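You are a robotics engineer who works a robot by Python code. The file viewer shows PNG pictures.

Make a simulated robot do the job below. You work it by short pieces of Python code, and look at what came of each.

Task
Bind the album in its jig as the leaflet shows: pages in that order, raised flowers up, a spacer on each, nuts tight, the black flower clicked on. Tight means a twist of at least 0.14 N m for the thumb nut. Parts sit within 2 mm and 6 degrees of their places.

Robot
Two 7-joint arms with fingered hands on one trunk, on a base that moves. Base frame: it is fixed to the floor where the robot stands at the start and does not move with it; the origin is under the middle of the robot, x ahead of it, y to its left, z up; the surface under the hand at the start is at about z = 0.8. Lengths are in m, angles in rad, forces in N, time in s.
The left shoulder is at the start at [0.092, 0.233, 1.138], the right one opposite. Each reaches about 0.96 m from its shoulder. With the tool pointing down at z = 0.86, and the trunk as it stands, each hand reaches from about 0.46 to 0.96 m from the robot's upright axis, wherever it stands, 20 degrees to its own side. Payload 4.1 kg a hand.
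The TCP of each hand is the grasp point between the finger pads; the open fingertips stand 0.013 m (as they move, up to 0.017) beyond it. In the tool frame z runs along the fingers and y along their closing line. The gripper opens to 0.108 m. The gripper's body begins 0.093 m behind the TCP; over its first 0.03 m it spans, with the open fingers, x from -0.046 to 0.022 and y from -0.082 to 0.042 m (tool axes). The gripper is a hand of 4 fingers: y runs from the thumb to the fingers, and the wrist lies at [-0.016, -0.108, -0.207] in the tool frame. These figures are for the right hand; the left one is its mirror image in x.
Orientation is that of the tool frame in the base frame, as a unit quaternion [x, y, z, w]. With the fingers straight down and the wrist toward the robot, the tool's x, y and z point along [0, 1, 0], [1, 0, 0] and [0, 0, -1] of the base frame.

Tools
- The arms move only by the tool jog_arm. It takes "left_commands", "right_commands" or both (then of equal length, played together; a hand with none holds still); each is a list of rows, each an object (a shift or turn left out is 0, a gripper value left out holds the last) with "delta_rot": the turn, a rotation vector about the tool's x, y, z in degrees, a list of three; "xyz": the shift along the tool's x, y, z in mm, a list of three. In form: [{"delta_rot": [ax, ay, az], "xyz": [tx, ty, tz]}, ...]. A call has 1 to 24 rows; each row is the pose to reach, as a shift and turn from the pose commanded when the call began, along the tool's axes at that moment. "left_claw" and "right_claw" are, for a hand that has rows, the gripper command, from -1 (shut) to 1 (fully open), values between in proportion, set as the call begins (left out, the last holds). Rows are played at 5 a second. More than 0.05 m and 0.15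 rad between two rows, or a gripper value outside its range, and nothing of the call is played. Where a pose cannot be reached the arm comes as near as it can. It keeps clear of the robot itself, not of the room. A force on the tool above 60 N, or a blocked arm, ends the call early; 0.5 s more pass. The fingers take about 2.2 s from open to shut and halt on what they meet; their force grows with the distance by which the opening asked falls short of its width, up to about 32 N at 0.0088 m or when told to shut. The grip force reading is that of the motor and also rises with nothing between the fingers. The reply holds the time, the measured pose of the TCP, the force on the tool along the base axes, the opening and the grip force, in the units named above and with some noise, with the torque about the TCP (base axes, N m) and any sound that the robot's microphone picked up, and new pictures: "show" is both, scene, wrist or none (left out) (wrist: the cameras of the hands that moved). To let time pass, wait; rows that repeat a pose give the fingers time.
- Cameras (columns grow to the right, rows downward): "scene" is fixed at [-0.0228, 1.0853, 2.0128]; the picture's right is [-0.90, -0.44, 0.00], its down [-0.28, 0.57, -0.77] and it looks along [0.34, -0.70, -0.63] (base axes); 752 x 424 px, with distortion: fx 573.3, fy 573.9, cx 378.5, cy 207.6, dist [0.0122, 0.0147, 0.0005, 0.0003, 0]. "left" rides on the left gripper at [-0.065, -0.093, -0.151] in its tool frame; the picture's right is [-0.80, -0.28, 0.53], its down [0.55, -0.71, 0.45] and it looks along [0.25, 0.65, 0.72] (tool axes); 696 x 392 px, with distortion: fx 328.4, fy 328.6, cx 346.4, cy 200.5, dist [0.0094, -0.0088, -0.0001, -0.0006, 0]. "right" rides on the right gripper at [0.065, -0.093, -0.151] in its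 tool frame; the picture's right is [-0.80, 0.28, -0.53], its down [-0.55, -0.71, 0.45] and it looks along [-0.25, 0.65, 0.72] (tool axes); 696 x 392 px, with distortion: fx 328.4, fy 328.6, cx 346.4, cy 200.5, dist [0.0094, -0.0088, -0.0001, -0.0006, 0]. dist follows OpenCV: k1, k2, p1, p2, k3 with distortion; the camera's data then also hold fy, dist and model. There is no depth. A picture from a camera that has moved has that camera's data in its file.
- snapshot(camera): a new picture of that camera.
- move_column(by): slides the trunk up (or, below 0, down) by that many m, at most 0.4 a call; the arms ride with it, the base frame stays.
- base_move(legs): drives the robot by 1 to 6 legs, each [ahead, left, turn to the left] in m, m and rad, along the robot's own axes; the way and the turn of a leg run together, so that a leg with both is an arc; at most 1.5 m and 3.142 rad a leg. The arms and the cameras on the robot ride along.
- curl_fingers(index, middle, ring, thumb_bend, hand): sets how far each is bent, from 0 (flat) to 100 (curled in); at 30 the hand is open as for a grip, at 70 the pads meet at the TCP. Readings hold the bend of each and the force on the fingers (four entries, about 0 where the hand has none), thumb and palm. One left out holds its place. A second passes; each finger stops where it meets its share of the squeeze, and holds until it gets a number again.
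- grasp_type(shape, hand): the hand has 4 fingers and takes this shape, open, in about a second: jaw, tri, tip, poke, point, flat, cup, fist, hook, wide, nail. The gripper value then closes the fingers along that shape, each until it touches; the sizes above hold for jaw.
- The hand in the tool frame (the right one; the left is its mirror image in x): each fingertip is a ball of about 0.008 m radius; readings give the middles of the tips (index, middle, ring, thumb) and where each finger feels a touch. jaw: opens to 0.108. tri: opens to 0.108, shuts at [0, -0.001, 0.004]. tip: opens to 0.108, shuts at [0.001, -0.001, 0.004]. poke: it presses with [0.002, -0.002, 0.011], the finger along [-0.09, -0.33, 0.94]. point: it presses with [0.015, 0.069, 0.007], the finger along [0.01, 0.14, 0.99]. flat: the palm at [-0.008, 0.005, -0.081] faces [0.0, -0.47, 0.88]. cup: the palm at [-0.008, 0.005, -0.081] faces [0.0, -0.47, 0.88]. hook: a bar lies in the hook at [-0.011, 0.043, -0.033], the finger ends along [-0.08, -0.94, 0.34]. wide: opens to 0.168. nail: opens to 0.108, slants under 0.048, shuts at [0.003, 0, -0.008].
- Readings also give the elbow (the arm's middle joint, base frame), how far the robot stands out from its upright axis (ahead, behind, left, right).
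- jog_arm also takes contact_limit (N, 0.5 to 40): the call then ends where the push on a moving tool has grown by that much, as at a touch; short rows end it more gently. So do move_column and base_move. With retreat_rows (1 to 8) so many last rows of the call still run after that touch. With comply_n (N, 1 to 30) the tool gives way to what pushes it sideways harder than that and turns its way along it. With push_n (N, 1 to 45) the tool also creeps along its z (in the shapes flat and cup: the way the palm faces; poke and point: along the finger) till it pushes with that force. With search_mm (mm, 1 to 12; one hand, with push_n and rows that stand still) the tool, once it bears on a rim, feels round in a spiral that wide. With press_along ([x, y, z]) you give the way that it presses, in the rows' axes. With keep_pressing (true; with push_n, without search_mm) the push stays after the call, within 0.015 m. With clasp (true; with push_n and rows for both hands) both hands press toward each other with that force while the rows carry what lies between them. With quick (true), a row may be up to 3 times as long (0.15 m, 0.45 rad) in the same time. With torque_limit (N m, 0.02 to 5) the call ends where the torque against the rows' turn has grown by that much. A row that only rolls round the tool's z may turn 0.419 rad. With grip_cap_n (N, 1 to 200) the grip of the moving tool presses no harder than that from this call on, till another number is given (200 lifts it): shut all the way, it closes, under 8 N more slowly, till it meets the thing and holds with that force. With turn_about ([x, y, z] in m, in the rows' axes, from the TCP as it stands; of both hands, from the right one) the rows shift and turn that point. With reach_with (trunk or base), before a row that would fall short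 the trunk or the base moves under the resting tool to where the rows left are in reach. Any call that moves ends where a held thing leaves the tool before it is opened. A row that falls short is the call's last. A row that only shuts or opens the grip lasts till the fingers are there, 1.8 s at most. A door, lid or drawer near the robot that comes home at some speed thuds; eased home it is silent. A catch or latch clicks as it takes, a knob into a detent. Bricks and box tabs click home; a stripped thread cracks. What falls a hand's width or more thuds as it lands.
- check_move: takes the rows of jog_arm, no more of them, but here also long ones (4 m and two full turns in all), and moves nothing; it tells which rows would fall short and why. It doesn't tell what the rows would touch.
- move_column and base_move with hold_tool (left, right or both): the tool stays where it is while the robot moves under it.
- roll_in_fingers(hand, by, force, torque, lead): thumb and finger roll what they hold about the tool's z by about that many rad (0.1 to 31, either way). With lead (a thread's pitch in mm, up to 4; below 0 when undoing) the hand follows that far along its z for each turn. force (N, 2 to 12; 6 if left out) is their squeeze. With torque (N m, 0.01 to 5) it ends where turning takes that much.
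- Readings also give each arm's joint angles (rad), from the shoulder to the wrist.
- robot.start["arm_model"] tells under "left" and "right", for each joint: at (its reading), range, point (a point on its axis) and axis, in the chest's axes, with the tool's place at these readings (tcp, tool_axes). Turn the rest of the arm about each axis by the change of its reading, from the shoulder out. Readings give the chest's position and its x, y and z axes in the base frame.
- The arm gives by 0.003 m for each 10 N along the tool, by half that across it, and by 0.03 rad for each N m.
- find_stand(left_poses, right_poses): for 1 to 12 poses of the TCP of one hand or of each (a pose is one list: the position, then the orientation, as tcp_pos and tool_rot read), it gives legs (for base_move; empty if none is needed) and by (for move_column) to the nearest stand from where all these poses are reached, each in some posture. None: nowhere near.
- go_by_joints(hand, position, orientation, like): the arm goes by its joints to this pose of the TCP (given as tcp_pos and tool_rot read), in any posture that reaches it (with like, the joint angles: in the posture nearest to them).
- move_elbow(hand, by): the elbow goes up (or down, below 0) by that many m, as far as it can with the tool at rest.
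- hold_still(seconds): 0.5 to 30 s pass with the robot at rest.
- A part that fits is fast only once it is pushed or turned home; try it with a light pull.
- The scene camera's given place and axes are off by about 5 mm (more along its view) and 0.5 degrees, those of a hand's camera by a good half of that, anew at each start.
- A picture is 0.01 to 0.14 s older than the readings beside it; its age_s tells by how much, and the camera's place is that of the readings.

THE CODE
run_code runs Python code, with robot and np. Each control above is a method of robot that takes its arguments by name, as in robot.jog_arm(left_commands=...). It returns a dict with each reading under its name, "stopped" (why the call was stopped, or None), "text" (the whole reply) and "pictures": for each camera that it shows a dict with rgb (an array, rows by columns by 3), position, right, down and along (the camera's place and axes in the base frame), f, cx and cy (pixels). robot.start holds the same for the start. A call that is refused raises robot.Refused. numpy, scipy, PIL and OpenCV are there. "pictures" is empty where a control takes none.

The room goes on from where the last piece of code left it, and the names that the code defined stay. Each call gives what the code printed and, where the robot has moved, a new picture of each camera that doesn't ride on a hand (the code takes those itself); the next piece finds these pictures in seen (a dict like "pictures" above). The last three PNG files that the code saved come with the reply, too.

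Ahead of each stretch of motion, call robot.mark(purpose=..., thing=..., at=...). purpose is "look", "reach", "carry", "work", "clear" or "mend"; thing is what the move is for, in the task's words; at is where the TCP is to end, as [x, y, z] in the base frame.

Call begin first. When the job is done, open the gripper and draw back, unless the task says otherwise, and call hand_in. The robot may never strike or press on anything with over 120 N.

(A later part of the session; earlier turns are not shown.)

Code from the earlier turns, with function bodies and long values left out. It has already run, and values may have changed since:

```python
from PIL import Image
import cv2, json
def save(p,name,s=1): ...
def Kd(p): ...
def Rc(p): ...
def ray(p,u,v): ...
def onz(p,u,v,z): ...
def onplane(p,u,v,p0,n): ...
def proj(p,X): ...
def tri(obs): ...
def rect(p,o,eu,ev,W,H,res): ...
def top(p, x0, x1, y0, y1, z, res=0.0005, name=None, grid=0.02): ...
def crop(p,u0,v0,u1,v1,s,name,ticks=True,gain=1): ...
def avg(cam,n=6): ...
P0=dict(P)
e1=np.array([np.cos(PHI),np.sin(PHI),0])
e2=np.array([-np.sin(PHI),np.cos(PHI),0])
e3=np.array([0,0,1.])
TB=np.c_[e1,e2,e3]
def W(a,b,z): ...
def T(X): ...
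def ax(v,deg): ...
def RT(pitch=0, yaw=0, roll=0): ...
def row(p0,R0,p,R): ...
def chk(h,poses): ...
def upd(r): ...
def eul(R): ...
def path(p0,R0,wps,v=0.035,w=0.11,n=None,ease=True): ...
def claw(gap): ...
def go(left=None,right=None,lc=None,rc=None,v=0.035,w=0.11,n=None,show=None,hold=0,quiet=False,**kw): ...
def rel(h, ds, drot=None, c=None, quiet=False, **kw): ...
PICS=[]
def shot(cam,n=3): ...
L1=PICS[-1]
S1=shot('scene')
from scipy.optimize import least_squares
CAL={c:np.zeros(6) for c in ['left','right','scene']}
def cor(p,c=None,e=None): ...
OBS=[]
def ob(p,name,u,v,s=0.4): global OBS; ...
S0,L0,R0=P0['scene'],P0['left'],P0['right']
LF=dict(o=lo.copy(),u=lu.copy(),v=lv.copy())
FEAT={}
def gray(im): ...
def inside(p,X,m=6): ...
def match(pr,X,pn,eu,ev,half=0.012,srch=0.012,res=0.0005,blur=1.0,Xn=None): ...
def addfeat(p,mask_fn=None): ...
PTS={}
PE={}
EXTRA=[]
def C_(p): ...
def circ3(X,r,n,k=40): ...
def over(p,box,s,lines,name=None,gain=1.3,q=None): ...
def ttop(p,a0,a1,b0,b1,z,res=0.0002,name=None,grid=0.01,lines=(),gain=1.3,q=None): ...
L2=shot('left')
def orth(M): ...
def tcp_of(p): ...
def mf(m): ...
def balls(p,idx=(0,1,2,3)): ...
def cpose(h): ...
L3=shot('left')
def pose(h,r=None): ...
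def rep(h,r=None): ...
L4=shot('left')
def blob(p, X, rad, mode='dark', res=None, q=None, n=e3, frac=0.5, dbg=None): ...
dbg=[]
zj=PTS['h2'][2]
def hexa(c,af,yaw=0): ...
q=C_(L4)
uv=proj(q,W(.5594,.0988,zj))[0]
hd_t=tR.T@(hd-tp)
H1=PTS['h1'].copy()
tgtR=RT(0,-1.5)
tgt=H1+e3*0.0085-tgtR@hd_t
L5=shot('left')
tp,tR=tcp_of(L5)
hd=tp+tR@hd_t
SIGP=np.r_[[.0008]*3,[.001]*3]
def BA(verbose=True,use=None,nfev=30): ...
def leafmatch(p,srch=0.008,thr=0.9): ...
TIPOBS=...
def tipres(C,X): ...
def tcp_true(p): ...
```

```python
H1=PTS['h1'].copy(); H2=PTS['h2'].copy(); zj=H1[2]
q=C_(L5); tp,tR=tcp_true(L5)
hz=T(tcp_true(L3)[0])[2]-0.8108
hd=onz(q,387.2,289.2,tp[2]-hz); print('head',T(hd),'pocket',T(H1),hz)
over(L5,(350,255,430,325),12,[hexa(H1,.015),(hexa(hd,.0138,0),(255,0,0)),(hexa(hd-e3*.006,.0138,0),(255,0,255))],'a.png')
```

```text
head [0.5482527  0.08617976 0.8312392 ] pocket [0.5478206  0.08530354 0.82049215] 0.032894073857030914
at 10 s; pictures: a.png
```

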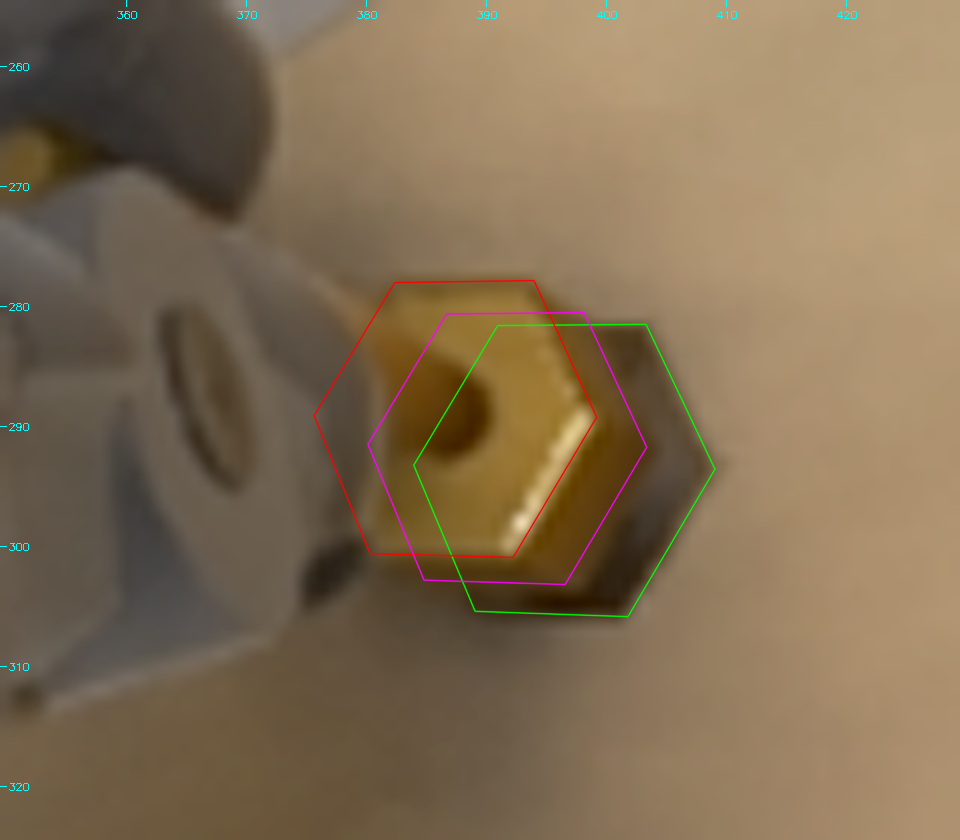

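```python
r=rel('left',[(-0.0004,-0.001,-z) for z in (0.002,0.005,0.008,0.010,0.012,0.014,0.015)],contact_limit=3)
L6=shot('left'); over(L6,(340,245,440,335),9,[hexa(H1,.015)],'a.png')
```

```text
left t 12.1 T [0.5542 0.0873 0.8552] pyr [-0.07 -1.06  0.37] F [-1.3 -1.2  1.3] M [-0.01  0.05 -0.01] gap 0.0 ff [9.5, 0.0, 0.1, 0.0, 9.9, 0.0] stop stopped in row 7 (left hand): the force on the tool changed by as much as was asked; the commanded pose now lies on the row's line, as far along as the tool got
  extra {'left_touch': [[-0.0015, -0.0026, 0.0039], None, None, [-0.0014, -0.0066, 0.0032]], 'stopped in row 7 (left hand)': "the force on the tool changed by as much as was asked; the commanded pose now lies on the row's line, as far along as the tool got"}
at 12 s; pictures: scene, a.png
```

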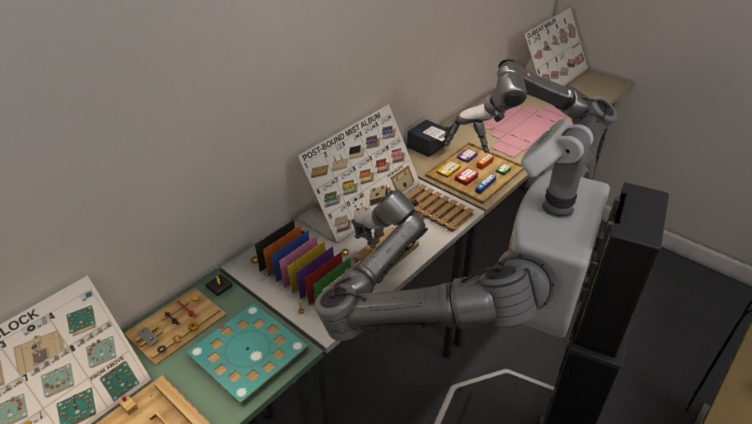

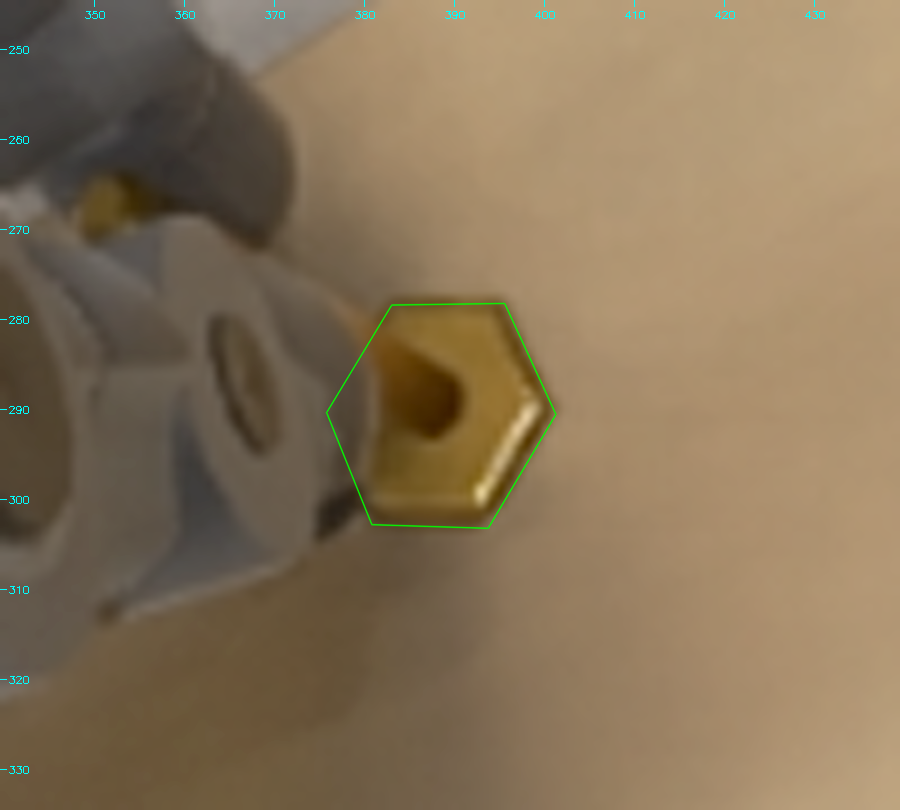

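```python
robot.mark(purpose='work',thing='post',at=list(W(0.554,0.087,0.853)))
r=rel('left',[(0,0,0)]*5,push_n=7)
L7=shot('left'); print(leafmatch(L6),leafmatch(L7)); over(L7,(340,245,440,335),9,[hexa(H1,.015)],'a.png')
```

```text
left t 13.3 T [0.5537 0.0875 0.8536] pyr [-0.17 -1.12  0.29] F [-0.5  0.6  4.9] M [0.   0.03 0.01] gap 0.0 ff [9.5, 0.1, 0.1, 0.1, 10.8, 0.1] stop None
  extra {'left_touch': [[-0.0019, -0.0019, 0.0044], None, None, [-0.0027, -0.0073, 0.004]]}
9 9
at 13 s; pictures: scene, a.png
```

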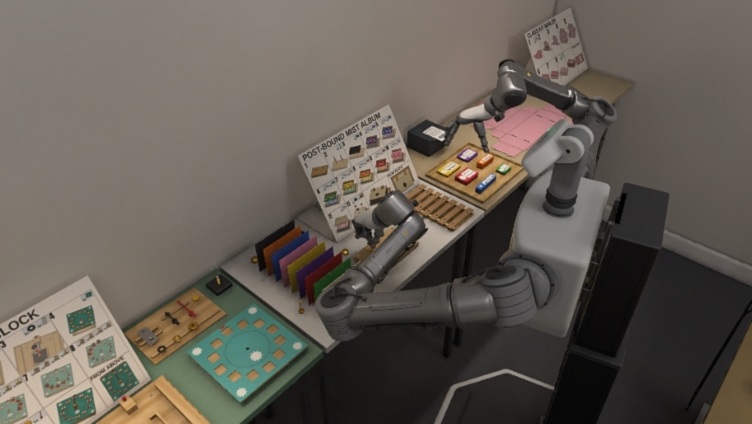

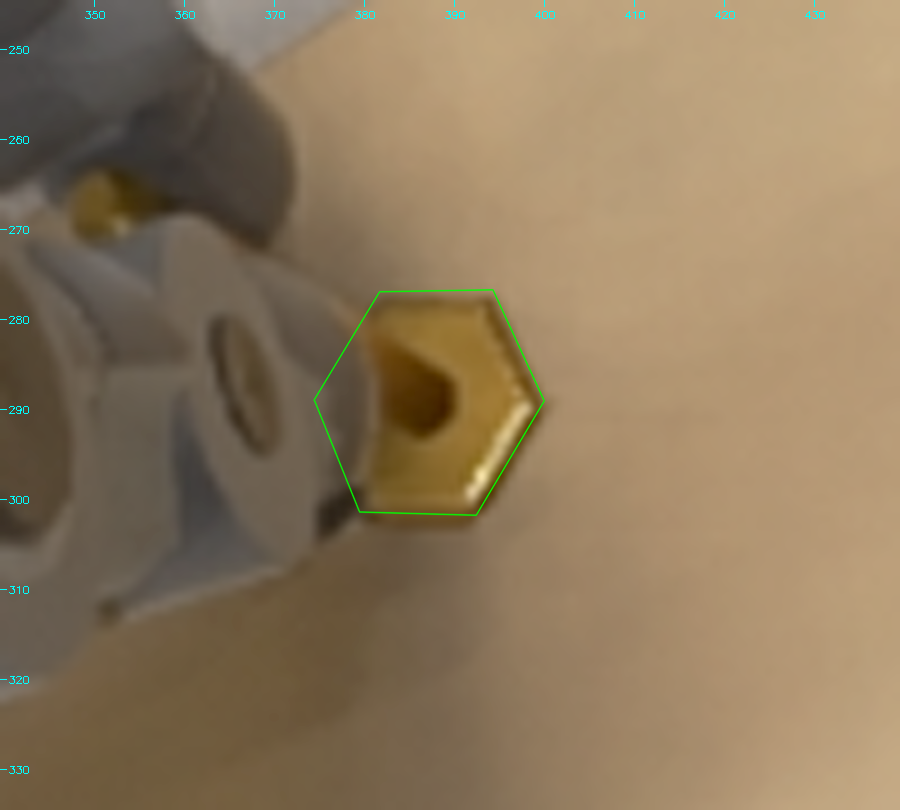

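```python
robot.mark(purpose='clear',thing='post',at=list(W(0.554,0.10,0.90)))
r=rel('left',[(0,0,0.001),(0,0,0.001),(0,0,0.002),(0,0,0.012),(0,0.002,0.03),(0,0.01,0.045)],c=claw(0.035))
L8=shot('left'); print(leafmatch(L8)); R1=shot('right')
a=crop(L8,370,250,470,340,9,None,gain=1.3); b=crop(R1,0,0,100,90,9,None,gain=1.3)
Image.fromarray(np.hstack([a,b])).save('a.png')
```

```text
left t 15.7 T [0.5538 0.094  0.894 ] pyr [-0.11 -1.02  0.34] F [0.2 0.1 0.2] M [ 0.01  0.   -0.02] gap 0.0367 ff [0.0, 0.0, 0.0, 0.1, 0.1, 0.0] stop None
19
at 16 s; pictures: scene, a.png
```

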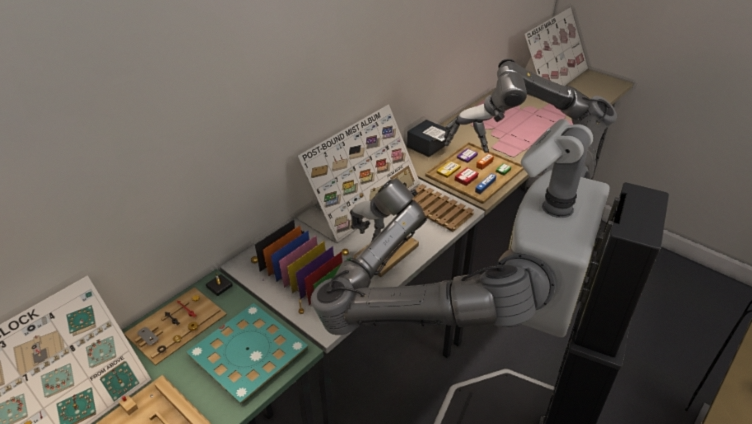

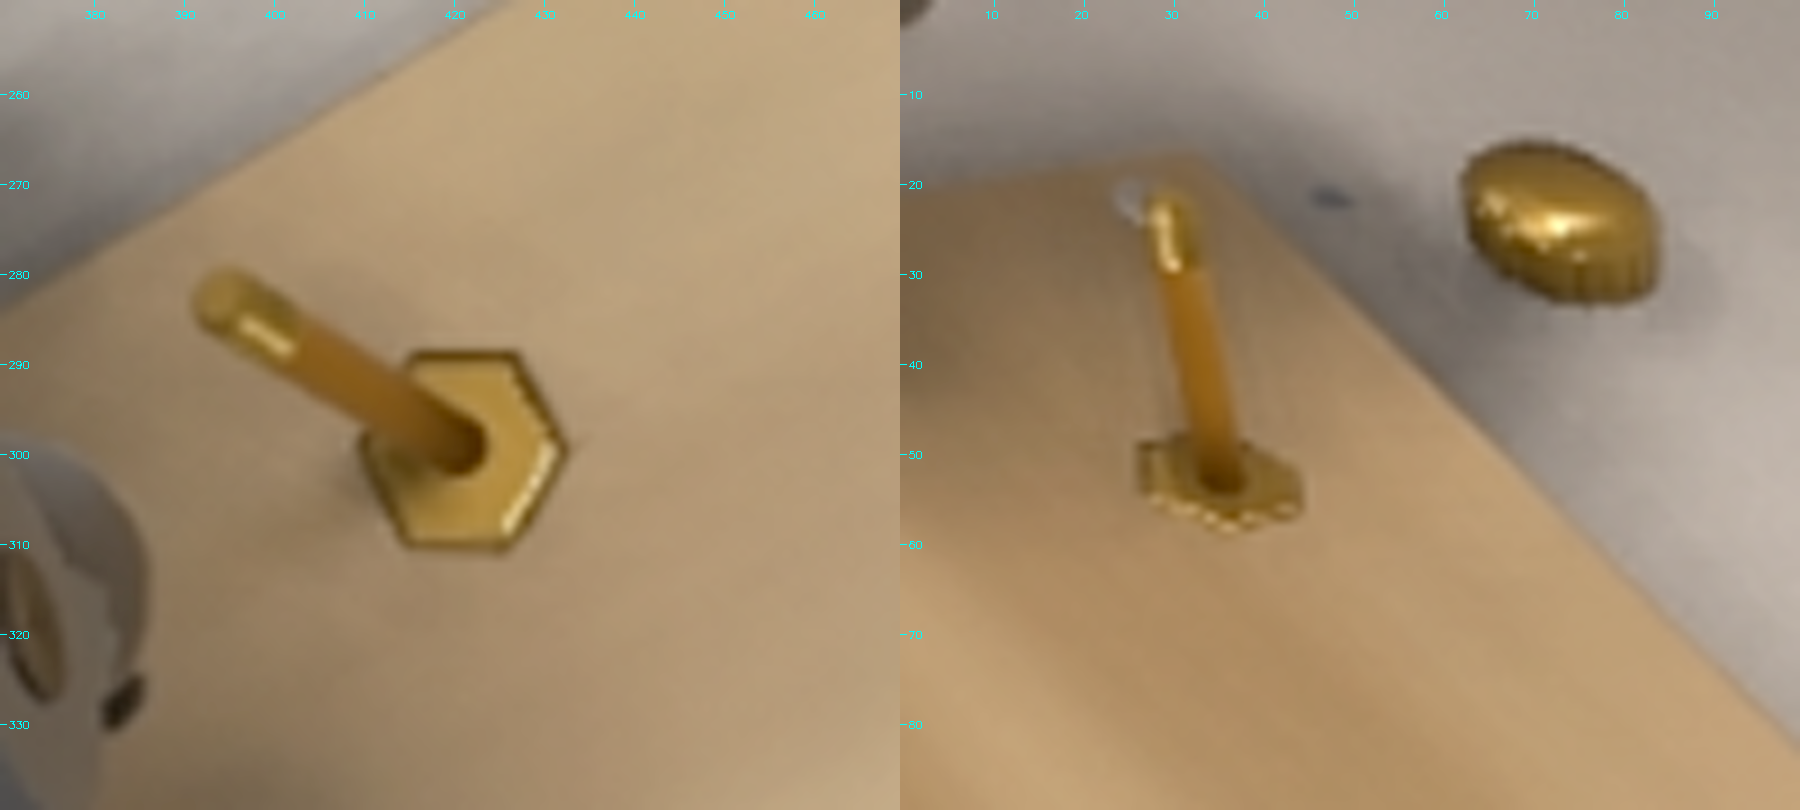

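```python
for nm,rad,mode in (('h2',.013,'red'),('sBR',.007,'blue')):
    b=blob(L8,PTS[nm],rad,mode); ob(L8,nm,*b[0],0.2)
X,e=tri([(C_(L8),394.3,282.6),(C_(R1),29.3,22.3)]); print('top',T(X),e)
pB=onz(C_(S1),300.6,310.3,0.809); print('postB',T(pB))
robot.mark(purpose='reach',thing='post',at=list(pB+e3*0.035))
r=go(left=[(W(0.53,0.14,0.955),RT()),(W(0.49,0.27,0.99),RT())])
L9=shot('left'); print(leafmatch(L9)); save(L9,'a.png',2)
```

```text
top [0.5482269  0.08569445 0.86132683] [array([0.4, 0.7]), array([ 0.4, -0.2])]
postB [0.54521992 0.38127818 0.809     ]
left t 17.8 T [0.4903 0.2726 0.992 ] pyr [ 0.01 -0.23 -0.25] F [0.3 0.1 0.2] M [-0.04 -0.05 -0.05] gap 0.0367 ff [0.1, 0.0, 0.1, 0.0, 0.0, 0.0] stop None
6
at 18 s; pictures: scene, a.png
```

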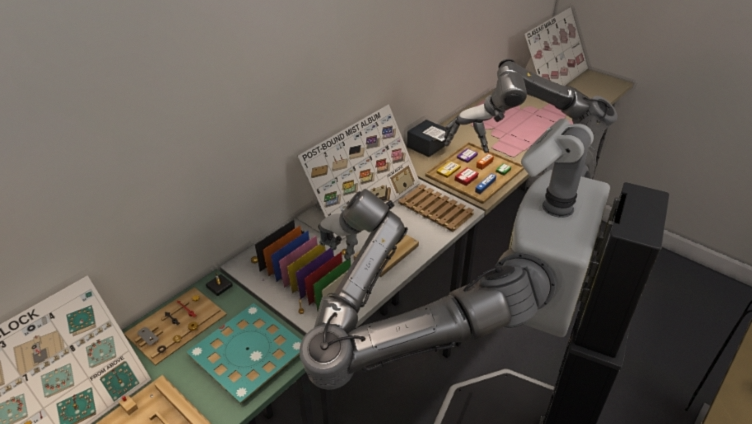

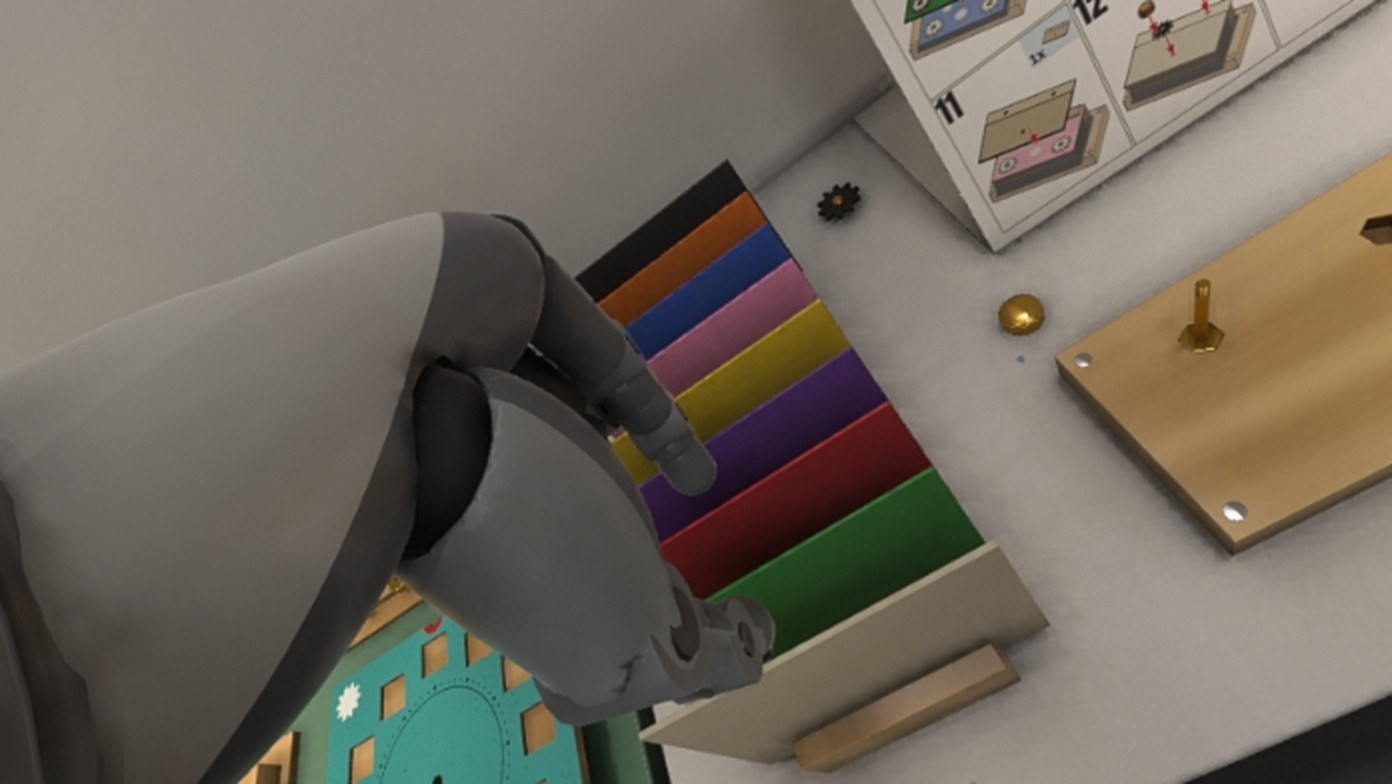

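```python
S2=shot('scene'); print(leafmatch(S2))
ob(L9,'flower',419.0,100.3,.3); ob(L9,'speck',510.2,179.3,.3)
b=blob(L9,W(.5675,.1275,.821),.007,'blue'); ob(L9,'sBL',*b[0],0.3); print(T(b[1]))
b=blob(R0,W(.5675,.1275,.821),.007,'blue'); ob(R0,'sBL',*b[0],0.3); print(T(b[1]))
D=BA()
crop(L9,310,60,540,390,4,'a.png',gain=1.4)
crop(S2,240,205,380,330,9,'b.png',gain=1.4)
```

```text
46
[0.56741366 0.12720709 0.821     ]
[0.56767958 0.12686452 0.821     ]
left [-1.33  1.95  4.48] [-0.148  0.078  0.204] sd [0.53 0.56 2.1 ] [0.121 0.109 0.112]
right [ 0.55  4.65 -4.41] [-0.003 -0.014 -0.127] sd [0.87 0.91 2.27] [0.18  0.154 0.118]
scene [ 0.62 -3.34  5.53] [-0.555 -0.153  0.028] sd [3.86 4.19 3.64] [0.13  0.124 0.128]
3 left 27 0.13 [0.2 0.3 0.9] [-0.04 -0.03 -0.01]
1 left 33 0.32 [ 0.4  0.  -0.4] [0.02 0.01 0.08]
2 right 50 0.11 [-0.  -0.1  0.2] [-0.   -0.   -0.01]
4 scene 30 0.1  
5 left 9 0.13 [ 0.6  0.  -0.3] [ 0.01 -0.01  0.02]
7 left 18 0.22 [-0.7  0.5  1.2] [0.01 0.02 0.05]
8 left 13 0.12 [-0.3 -0.3 -0.6] [ 0.01 -0.01 -0.06]
6 left 4 0.03 [-0.7 -0.1 -0.5] [ 0.   -0.01  0.  ]
9 left 9 0.04 [-0.   0.1 -0.5] [ 0.01 -0.01  0.  ]
10 left 9 0.06 [ 0.3 -0.2  0.6] [-0.02  0.01  0.  ]
11 left 21 0.04 [ 0.1 -0.1 -0.6] [-0.    0.   -0.05]
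13 left 9 0.2 [-0.   0.   0.2] [-0.02  0.03 -0.02]
14 scene 46 0.08  
flower [0.7845 0.164  0.8081]; h1 [0.5481 0.0853 0.8204]; h2 [0.5478 0.0053 0.8204]; leafBL [0.6657 0.1143 0.8058]; pAbase [0.7088 0.1724 0.8107]; pAtop [0.7106 0.1734 0.8481]; sBL [0.568  0.1271 0.8207]; sBR [ 0.5677 -0.0366  0.8208]; speck [0.598  0.1435 0.8002];
at 18 s; pictures: a.png, b.png
```

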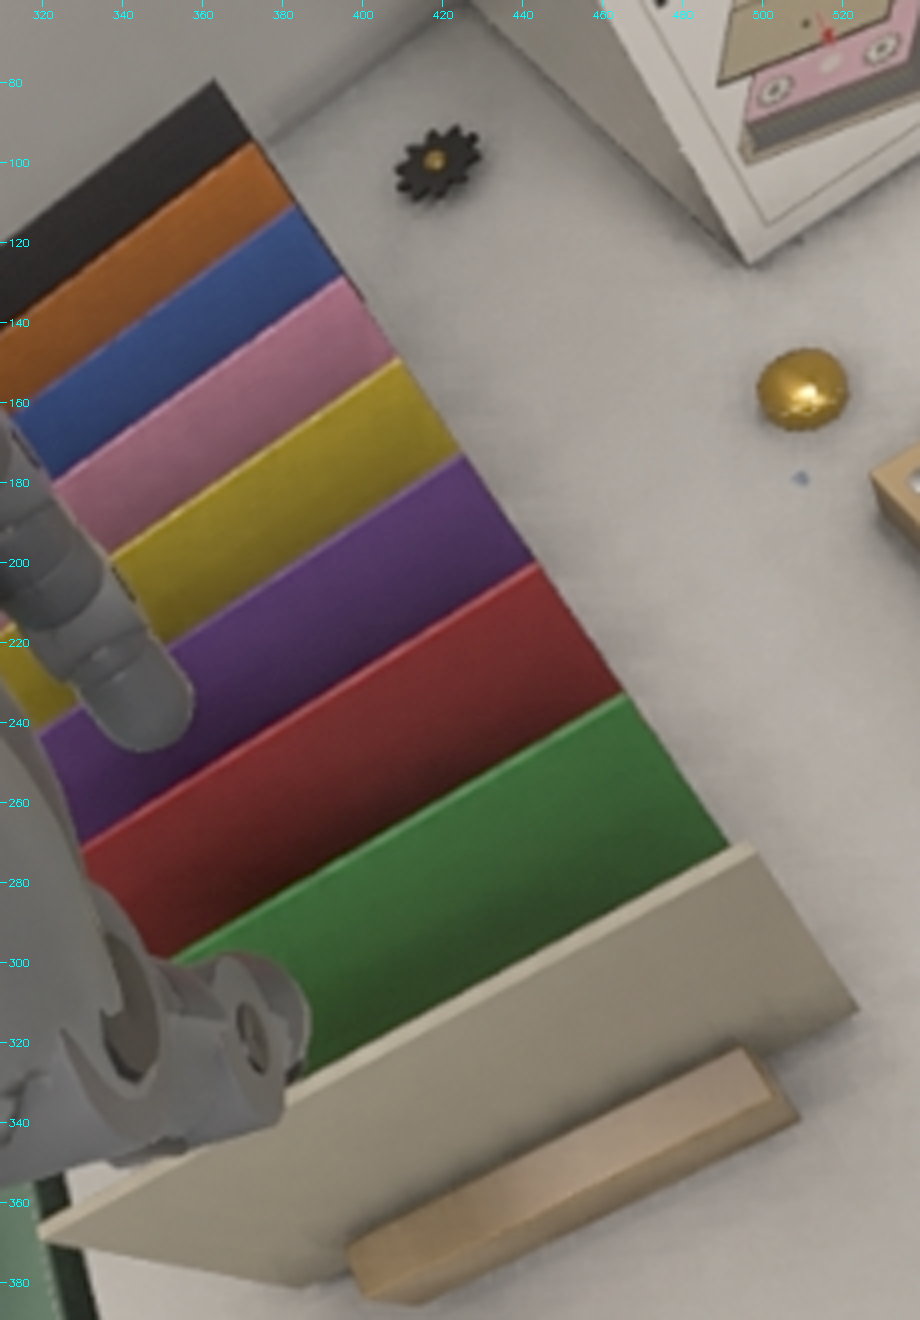

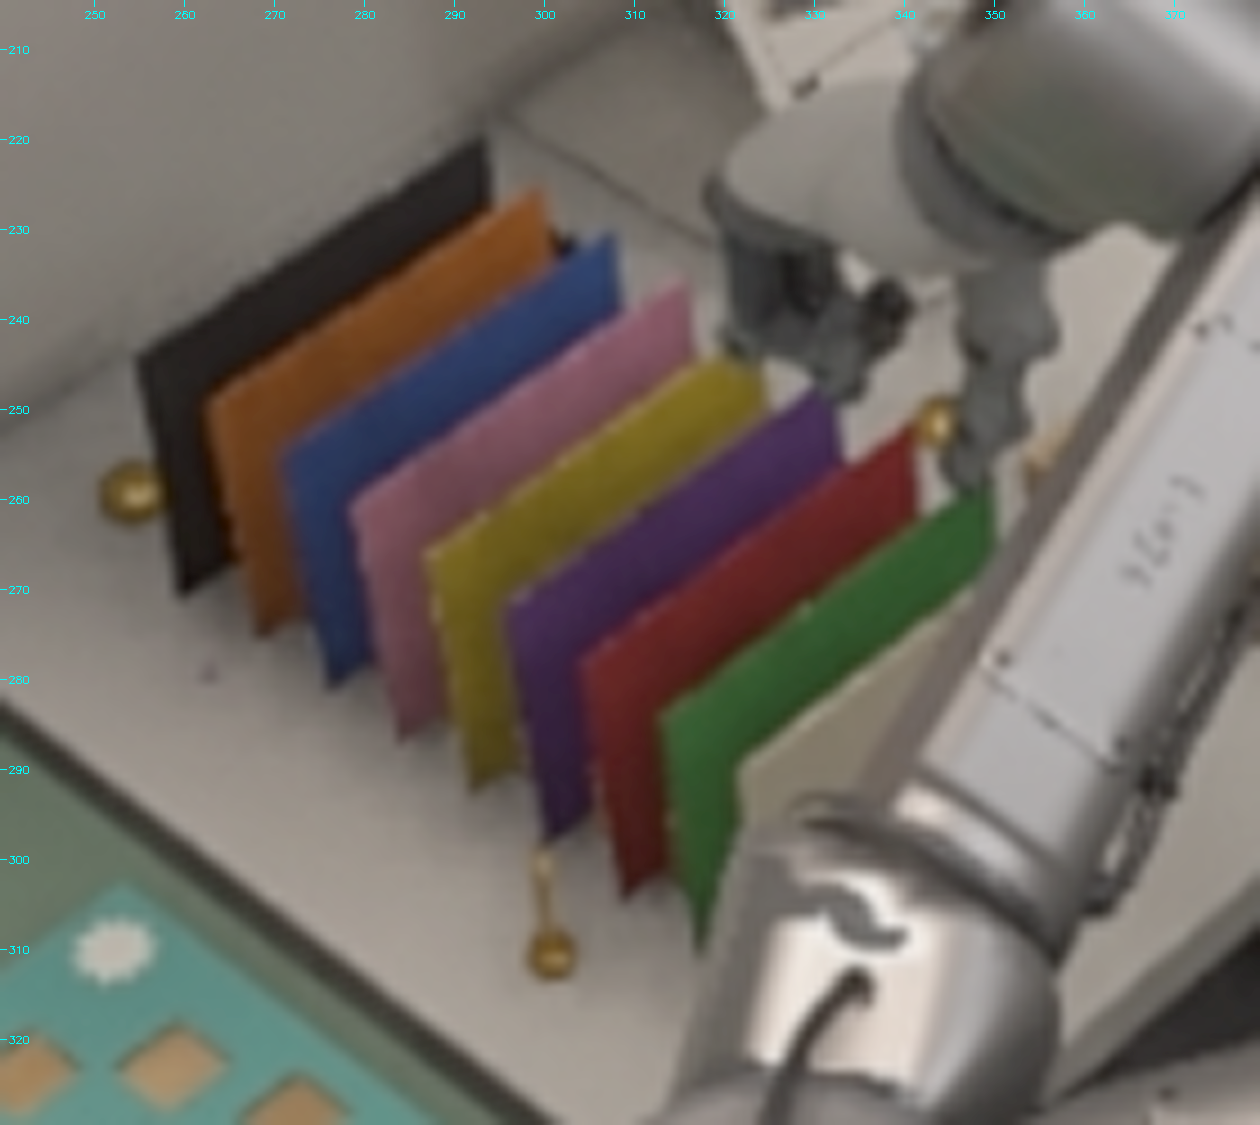

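```python
cols=['black','orange','blue','pink','yellow','purple','red','green','beige']
l9=dict(black=(362.6,79.2),orange=(372.6,94.6),blue=(383.2,111),pink=(395.3,128.7),yellow=(409,149),purple=(425.3,172.8),red=(443.8,200),green=(465.5,232.7),beige=(496.7,270.2))
sR=dict(black=(293.3,219.3),orange=(299.3,225),blue=(307.5,229.8),pink=(315.7,235.5),purple=(331.8,246.7),red=(340.6,252.3))
sL=dict(black=(254.7,244.2),orange=(262.3,249.5),blue=(270.4,255),pink=(278.3,260.7),yellow=(286.4,266),purple=(295.3,271.8),red=(303.8,277.8),green=(312.7,283.7),beige=(321.3,289.5))
sB=dict(black=(259.5,271),orange=(268,275.7),blue=(276,281.4),pink=(284,287.2),yellow=(292,293),purple=(300.3,299),red=(308.7,305),green=(317.4,311.3))
l0=dict(black=(406,240),orange=(409,264),blue=(416,294.5),pink=(420.5,328.5),yellow=(427.5,367))
for c in cols:
    o=[(C_(L9),*l9[c])]
    if c in sR:o.append((C_(S2),*sR[c]))
    if c in l0:o.append((C_(L0),*l0[c]))
    if len(o)>1:
        X,e=tri(o); print(c,T(X).round(4),e)
for c in cols: print(c,T(onz(C_(L9),*l9[c],0.904)).round(4),T(onz(C_(S2),*sL[c],0.904)).round(4),T(onz(C_(S2),*sB[c],0.801)).round(4) if c in sB else '')
print(tri([(C_(L9),319.3,366.5),(C_(S2),321.3,289.5)])[0]@TB, T(onz(C_(L9),523.5,312,0.801)),T(onz(C_(L9),384,381,0.801)))
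print('postB',T(onz(C_(S2),300.7,310.6,0.806)),T(onz(C_(S2),299.7,298.8,0.850)),'nut2',T(onz(C_(S2),254,259.3,0.808)),T(tri([(C_(S2),254,259.3),(C_(L0),356.5,254.5)])[0]))
```

```text
black [0.7455 0.2113 0.9163] [array([1.3, 0.4]), array([ 0.2, -0. ]), array([-1.8, -0.9])]
orange [0.7186 0.2131 0.9106] [array([-0. ,  0.6]), array([ 0.1, -0.1]), array([-0.2, -0.5])]
blue [0.6847 0.2124 0.9101] [array([ 0.7, -0.2]), array([0.1, 0.1]), array([-0.9, -0.3])]
pink [0.6508 0.2132 0.9095] [array([0.3, 0.7]), array([-0.2, -0.3]), array([0.3, 0.4])]
yellow [0.6173 0.2132 0.9101] [array([-0.,  0.]), array([0., 0.])]
purple [0.5857 0.2131 0.9048] [array([0.6, 0.9]), array([-0.2, -0.3])]
red [0.5516 0.2129 0.904 ] [array([1. , 1.1]), array([-0.3, -0.3])]
black [0.7671 0.2123 0.904 ] [0.7585 0.3502 0.904 ] [0.7545 0.3527 0.801 ]
orange [0.7287 0.2127 0.904 ] [0.725  0.3504 0.904 ] [0.7206 0.3489 0.801 ]
blue [0.6927 0.2132 0.904 ] [0.6905 0.3502 0.904 ] [0.6854 0.3488 0.801 ]
pink [0.6579 0.2131 0.904 ] [0.6565 0.3508 0.904 ] [0.6506 0.3489 0.801 ]
yellow [0.6231 0.2132 0.904 ] [0.624  0.3501 0.904 ] [0.6165 0.349  0.801 ]
purple [0.5876 0.2131 0.904 ] [0.5892 0.3492 0.904 ] [0.582  0.3491 0.801 ]
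red [0.5531 0.2131 0.904 ] [0.5553 0.3496 0.904 ] [0.548 0.349 0.801]
green [0.5182 0.2134 0.904 ] [0.5217 0.349  0.904 ] [0.5133 0.3491 0.801 ]
beige [0.4828 0.2102 0.904 ] [0.4897 0.3487 0.904 ] 
[0.47938788 0.35681177 0.91696958] [0.47600177 0.21102605 0.801     ] [0.47672975 0.36094401 0.801     ]
postB [0.54632888 0.38024123 0.806     ] [0.5479573  0.37747309 0.85      ] nut2 [0.79939358 0.3354782  0.808     ] [0.80300585 0.33384754 0.80528126]
at 18 s; pictures: none, as the robot has not moved
```

```python
r=go(left=[(W(0.52,0.375,0.965),RT()),(W(0.540,0.392,0.905),RT())])
L10=shot('left'); print(leafmatch(L10)); save(L10,'a.png',2)
```

```text
left t 19.6 T [0.5415 0.391  0.9043] pyr [-0.02  0.09 -0.03] F [ 0.2 -0.4  0.6] M [ 0.02 -0.   -0.02] gap 0.0367 ff [0.1, 0.0, 0.1, 0.1, 0.1, 0.0] stop None
0
at 20 s; pictures: scene, a.png
```

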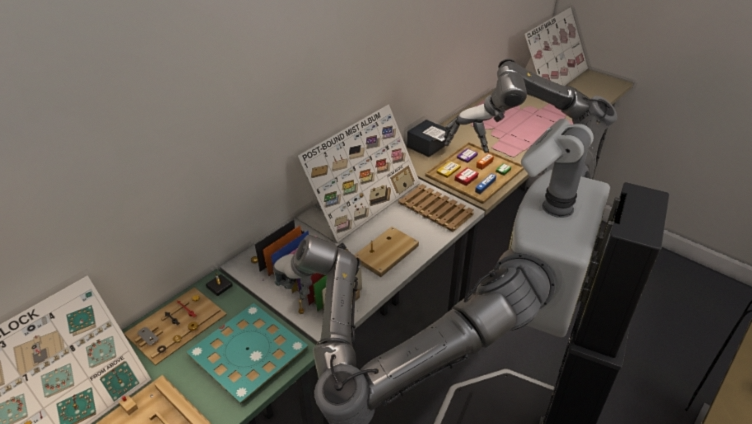

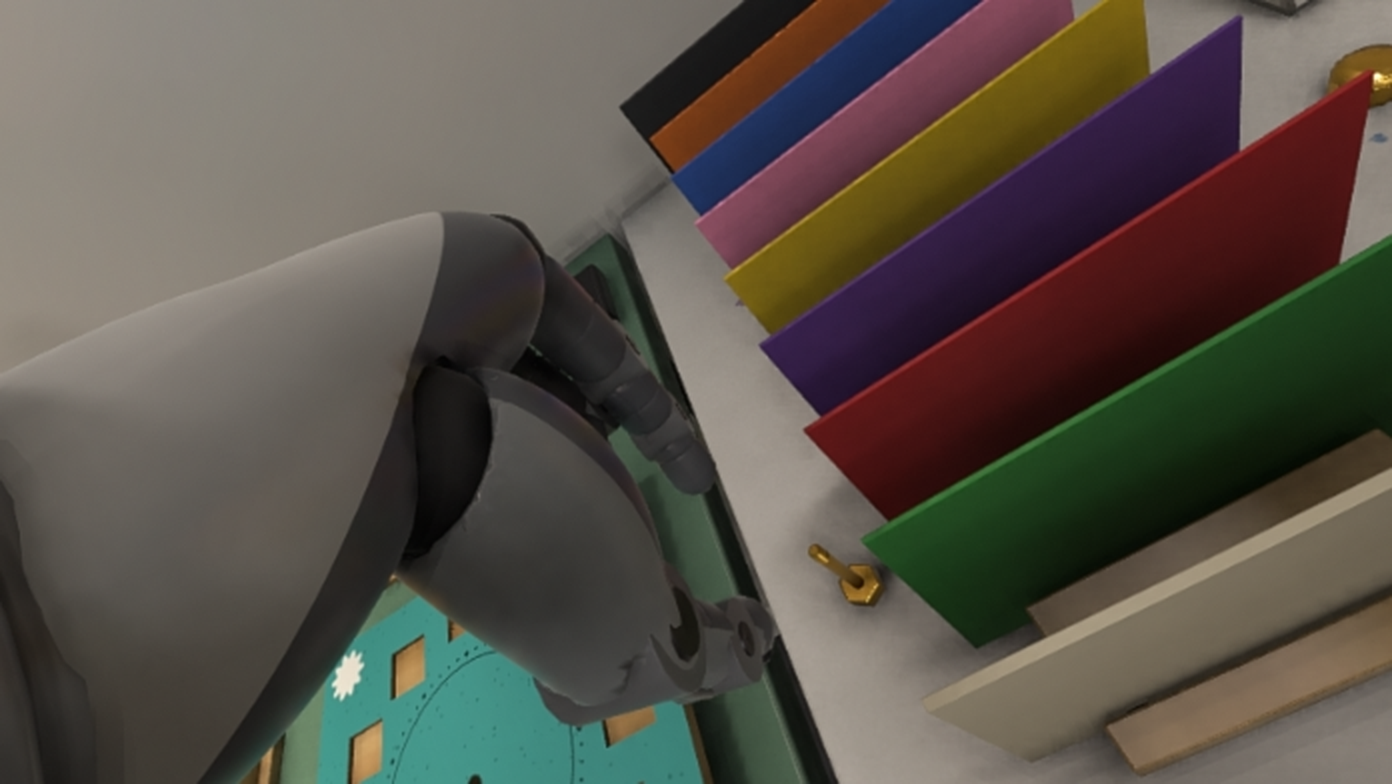

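```python
a=ttop(L10,.53,.575,.365,.41,.8108,0.00006,grid=.005)
b=crop(L10,395,255,470,330,10,None,gain=1.3)
Image.fromarray(np.hstack([a[:750,:750],b])).save('a.png')
l10=dict(black=(310,53),orange=(325,69),blue=(335,88),pink=(347.5,110.5),yellow=(361.5,139),purple=(379.5,173),red=(401.5,215),green=(431,269.5),beige=(461,350))
for c in cols: print(c,T(onz(C_(L10),*l10[c],0.914 if c in('black','beige') else 0.910)).round(4),T(onz(C_(L9),*l9[c],0.914 if c in('black','beige') else 0.910)).round(4))
print(T(tri([(C_(L10),621,7.5),(C_(L9),*l9['purple'])])[0]),T(tri([(C_(L10),686,36),(C_(L9),*l9['red'])])[0]),T(tri([(C_(L10),461,350),(C_(L9),319.3,366.5)])[0]),T(tri([(C_(L10),689,68.5),(C_(L9),510.2,179.3)])[0]))
```

```text
black [0.7527 0.3573 0.914 ] [0.7515 0.2123 0.914 ]
orange [0.7196 0.3526 0.91  ] [0.7203 0.2127 0.91  ]
blue [0.686  0.3527 0.91  ] [0.6853 0.2132 0.91  ]
pink [0.6518 0.3523 0.91  ] [0.6513 0.2131 0.91  ]
yellow [0.6171 0.3529 0.91  ] [0.6174 0.2132 0.91  ]
purple [0.5827 0.3529 0.91  ] [0.5828 0.213  0.91  ]
red [0.5491 0.353  0.91  ] [0.5492 0.213  0.91  ]
green [0.5151 0.3527 0.91  ] [0.5152 0.2133 0.91  ]
beige [0.4796 0.3563 0.914 ] [0.4792 0.2103 0.914 ]
[0.58111026 0.21301028 0.91180912] [0.54797258 0.21301436 0.91104547] [0.47846423 0.35559549 0.91804194] [0.5976895  0.14366664 0.8016777 ]
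at 20 s; pictures: a.png
```

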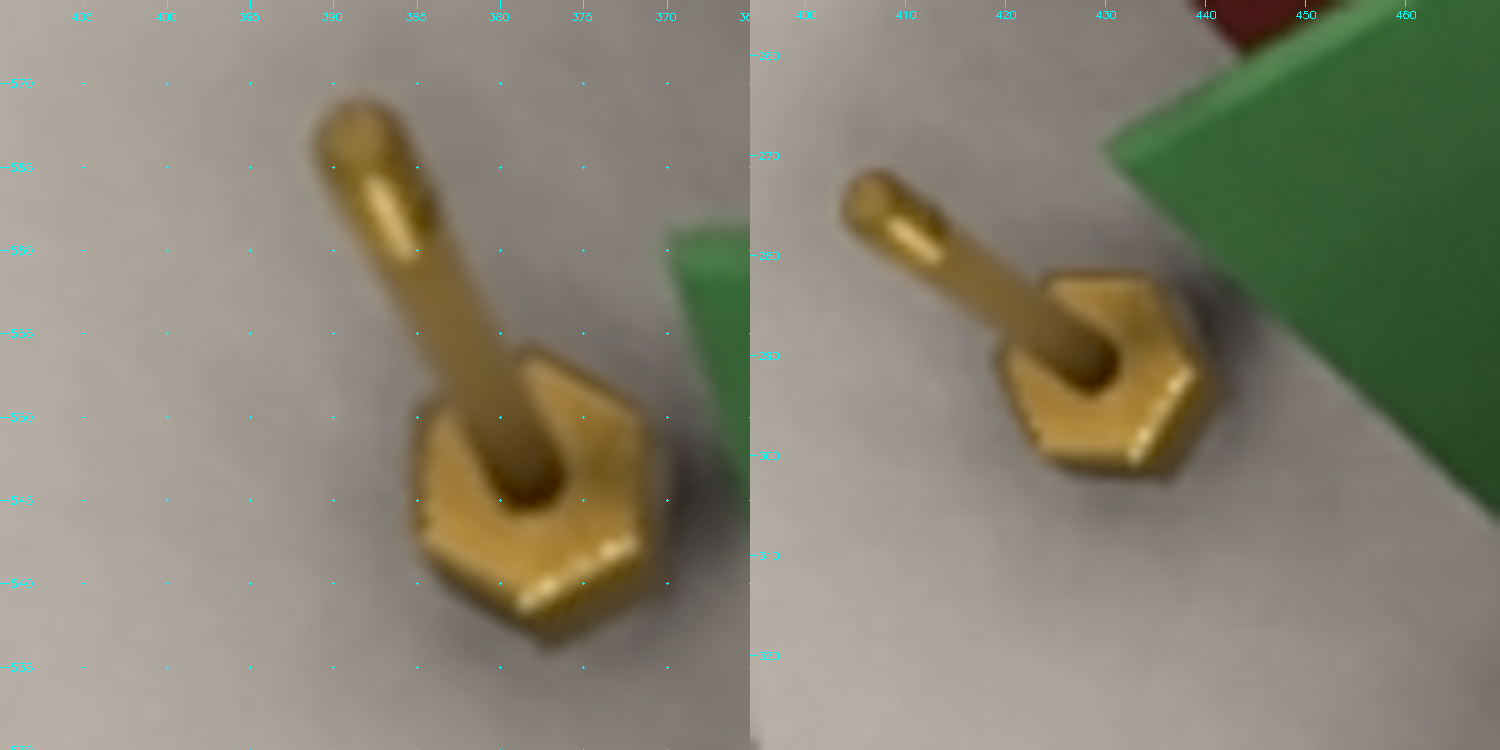

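```python
RB=RT(0,-2,-6); pin=np.array([-0.0015,-0.003,0.004])
tgt=W(0.5463,0.3783,0.8395)-RB@pin; print(T(tgt))
r=go(left=[(tgt+W(0,0.003,0.025),RB),(tgt,RB)],v=0.02)
L11=shot('left'); tp,tR=tcp_of(L11); q=cor(L11)
over(L11,(310,210,430,330),8,balls(L11,idx=(0,3))+[hexa(W(0.5463,0.3783,0.8108),.0138,-2),np.array([W(0.5463,0.3783,0.8108),W(0.5463,0.3783,0.8505)])],'a.png')
print((tR.T@(W(0.5463,0.3783,0.8395)-tp)*1000).round(1))
```

```text
[0.54936483 0.38010403 0.84332129]
left t 21.0 T [0.5469 0.3813 0.8435] pyr [-0.2  -1.77 -5.87] F [-1.   0.2  0.3] M [-0.05 -0.01 -0.01] gap 0.0367 ff [0.0, 0.0, 0.0, 0.0, 0.0, 0.1] stop None
[-2.6 -0.5  4.3]
at 21 s; pictures: scene, a.png
```

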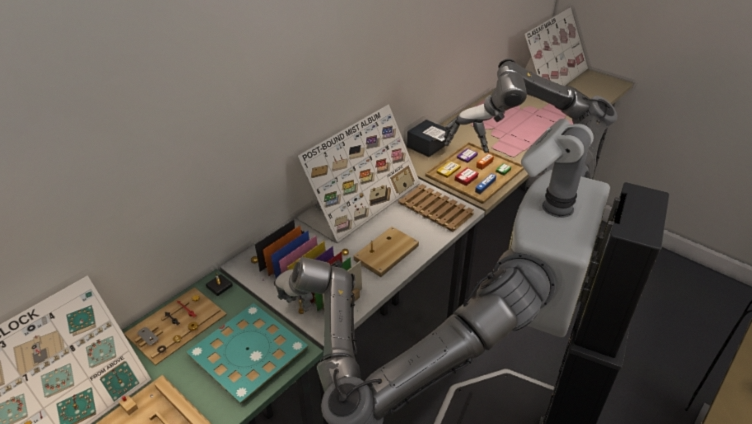

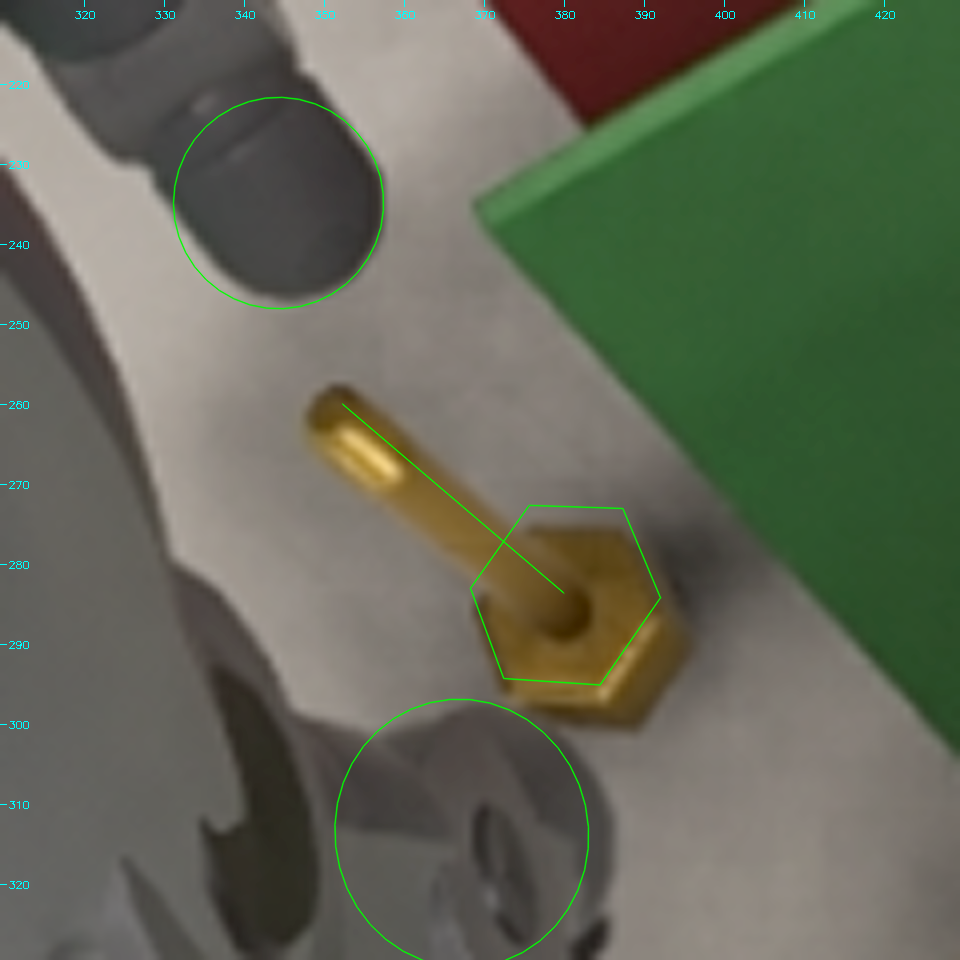

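```python
r=rel('left',[(0.0012,0,0)]*6,c=-1,grip_cap_n=8); print(r['left_fingertips'])
L12=shot('left'); tp12,tR12=tcp_of(L12)
a=crop(L12,330,240,430,330,8,None,gain=1.3)
ok=r['left_finger forces'][0]>3 and r['left_finger forces'][4]>3
if ok:
    robot.mark(purpose='carry',thing='post',at=list(H2+e3*0.035))
    RB2=RT(0,0,-6)
    r=go(left=[(W(0.549,0.386,0.90),RB),(W(0.548,0.38,0.965),RB),(W(0.548,0.28,0.985),RB),(W(0.55,0.12,0.96),RB2),(W(0.552,0.02,0.915),RB2),(W(0.552,0.008,0.878),RB2)],v=0.04)
    L13=shot('left'); print(leafmatch(L13)); b=crop(L13,330,240,430,330,8,None,gain=1.3); a=np.hstack([a,b]); save(L13,'b.png',2)
Image.fromarray(a).save('a.png')
```

```text
left t 22.6 T [0.5482 0.3826 0.8426] pyr [-0.27 -1.8  -5.73] F [ 0.1 -0.3 -0.1] M [-0.04  0.05 -0.02] gap 0.0022 ff [0.7, 0.0, 0.1, 0.1, 0.7, 0.1] stop None
  extra {'left_touch': [[-0.0013, 0.0004, 0.0053], None, None, [-0.0018, -0.0052, 0.0027]]}
[[-0.0005, 0.0073, 0.0044], [0.0084, -0.0038, -0.0511], [0.0269, -0.0076, -0.0591], [-0.0004, -0.0127, 0.0024]]
at 23 s; pictures: scene, a.png
```

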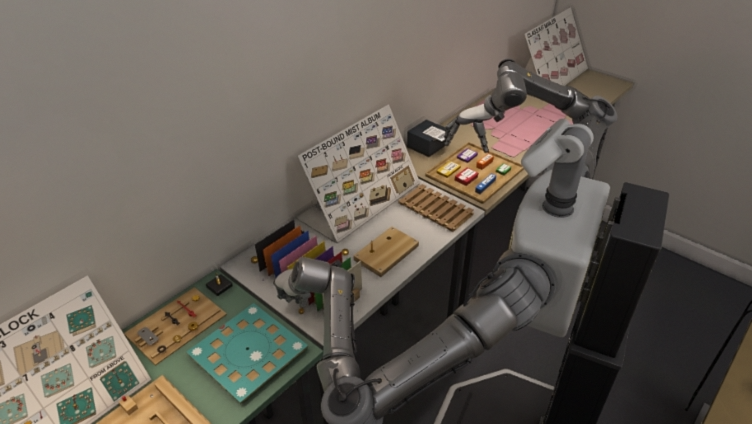

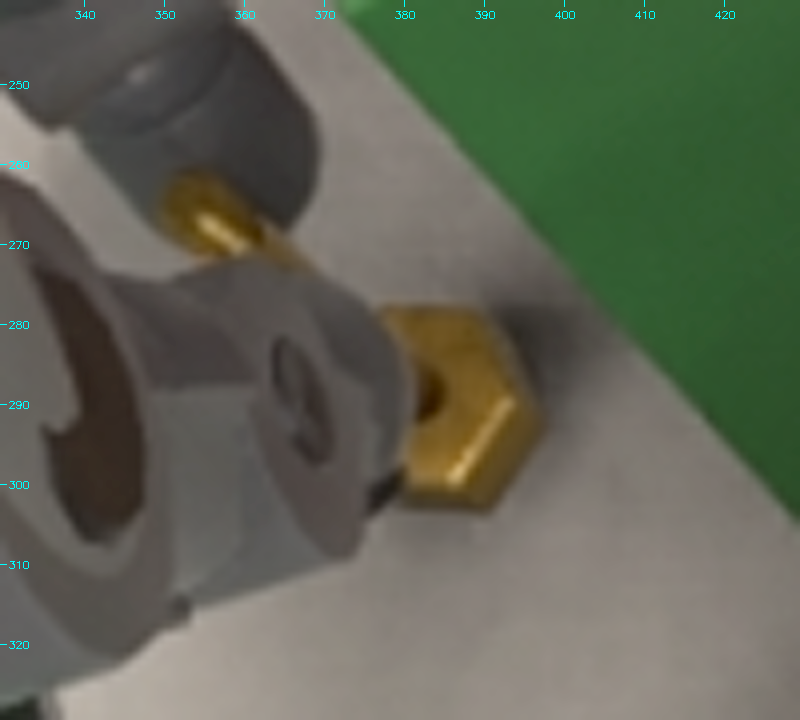

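```python
r=upd(robot.hold_still(seconds=0.5)); rep('left'); print(r['left_fingertips'])
L12=shot('left'); tp12,tR12=tcp_of(L12)
a=crop(L12,330,240,430,330,8,None,gain=1.3)
ok=r['left_finger forces'][0]>3 and r['left_finger forces'][4]>3
if ok:
    robot.mark(purpose='carry',thing='post',at=list(H2+e3*0.035))
    RB2=RT(0,0,-6)
    r=go(left=[(W(0.549,0.386,0.90),RB),(W(0.548,0.38,0.965),RB),(W(0.548,0.28,0.985),RB),(W(0.55,0.12,0.96),RB2),(W(0.552,0.02,0.915),RB2),(W(0.552,0.008,0.878),RB2)],v=0.04)
    L13=shot('left'); print(leafmatch(L13)); b=crop(L13,330,240,430,330,8,None,gain=1.3); a=np.hstack([a,b]); save(L13,'b.png',2)
Image.fromarray(a).save('a.png')
```

```text
left t 23.1 T [0.5482 0.3827 0.8424] pyr [-0.29 -1.8  -5.73] F [-0.   0.2  0.6] M [-0.03  0.   -0.01] gap 0.0023 ff [6.8, 0.1, 0.0, 0.1, 6.8, 0.1] stop None
  extra {'left_touch': [[-0.0021, 0.0005, 0.0044], None, None, [-0.0016, -0.005, 0.0028]]}
[[-0.0024, 0.0043, 0.0034], [0.009, -0.0038, -0.0539], [0.027, -0.0075, -0.0638], [-0.0009, -0.0112, 0.0031]]
left t 26.6 T [0.5502 0.0086 0.8782] pyr [ 0.37 -0.32 -6.23] F [ 0.4 -0.8 -0.6] M [-0.02  0.    0.  ] gap 0.0 ff [4.3, 0.0, 0.0, 0.0, 4.3, 0.0] stop None
  extra {'left_touch': [[-0.0032, -0.0007, 0.0043], None, None, [-0.0018, -0.0051, 0.0038]]}
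22
at 27 s; pictures: scene, b.png, a.png
```

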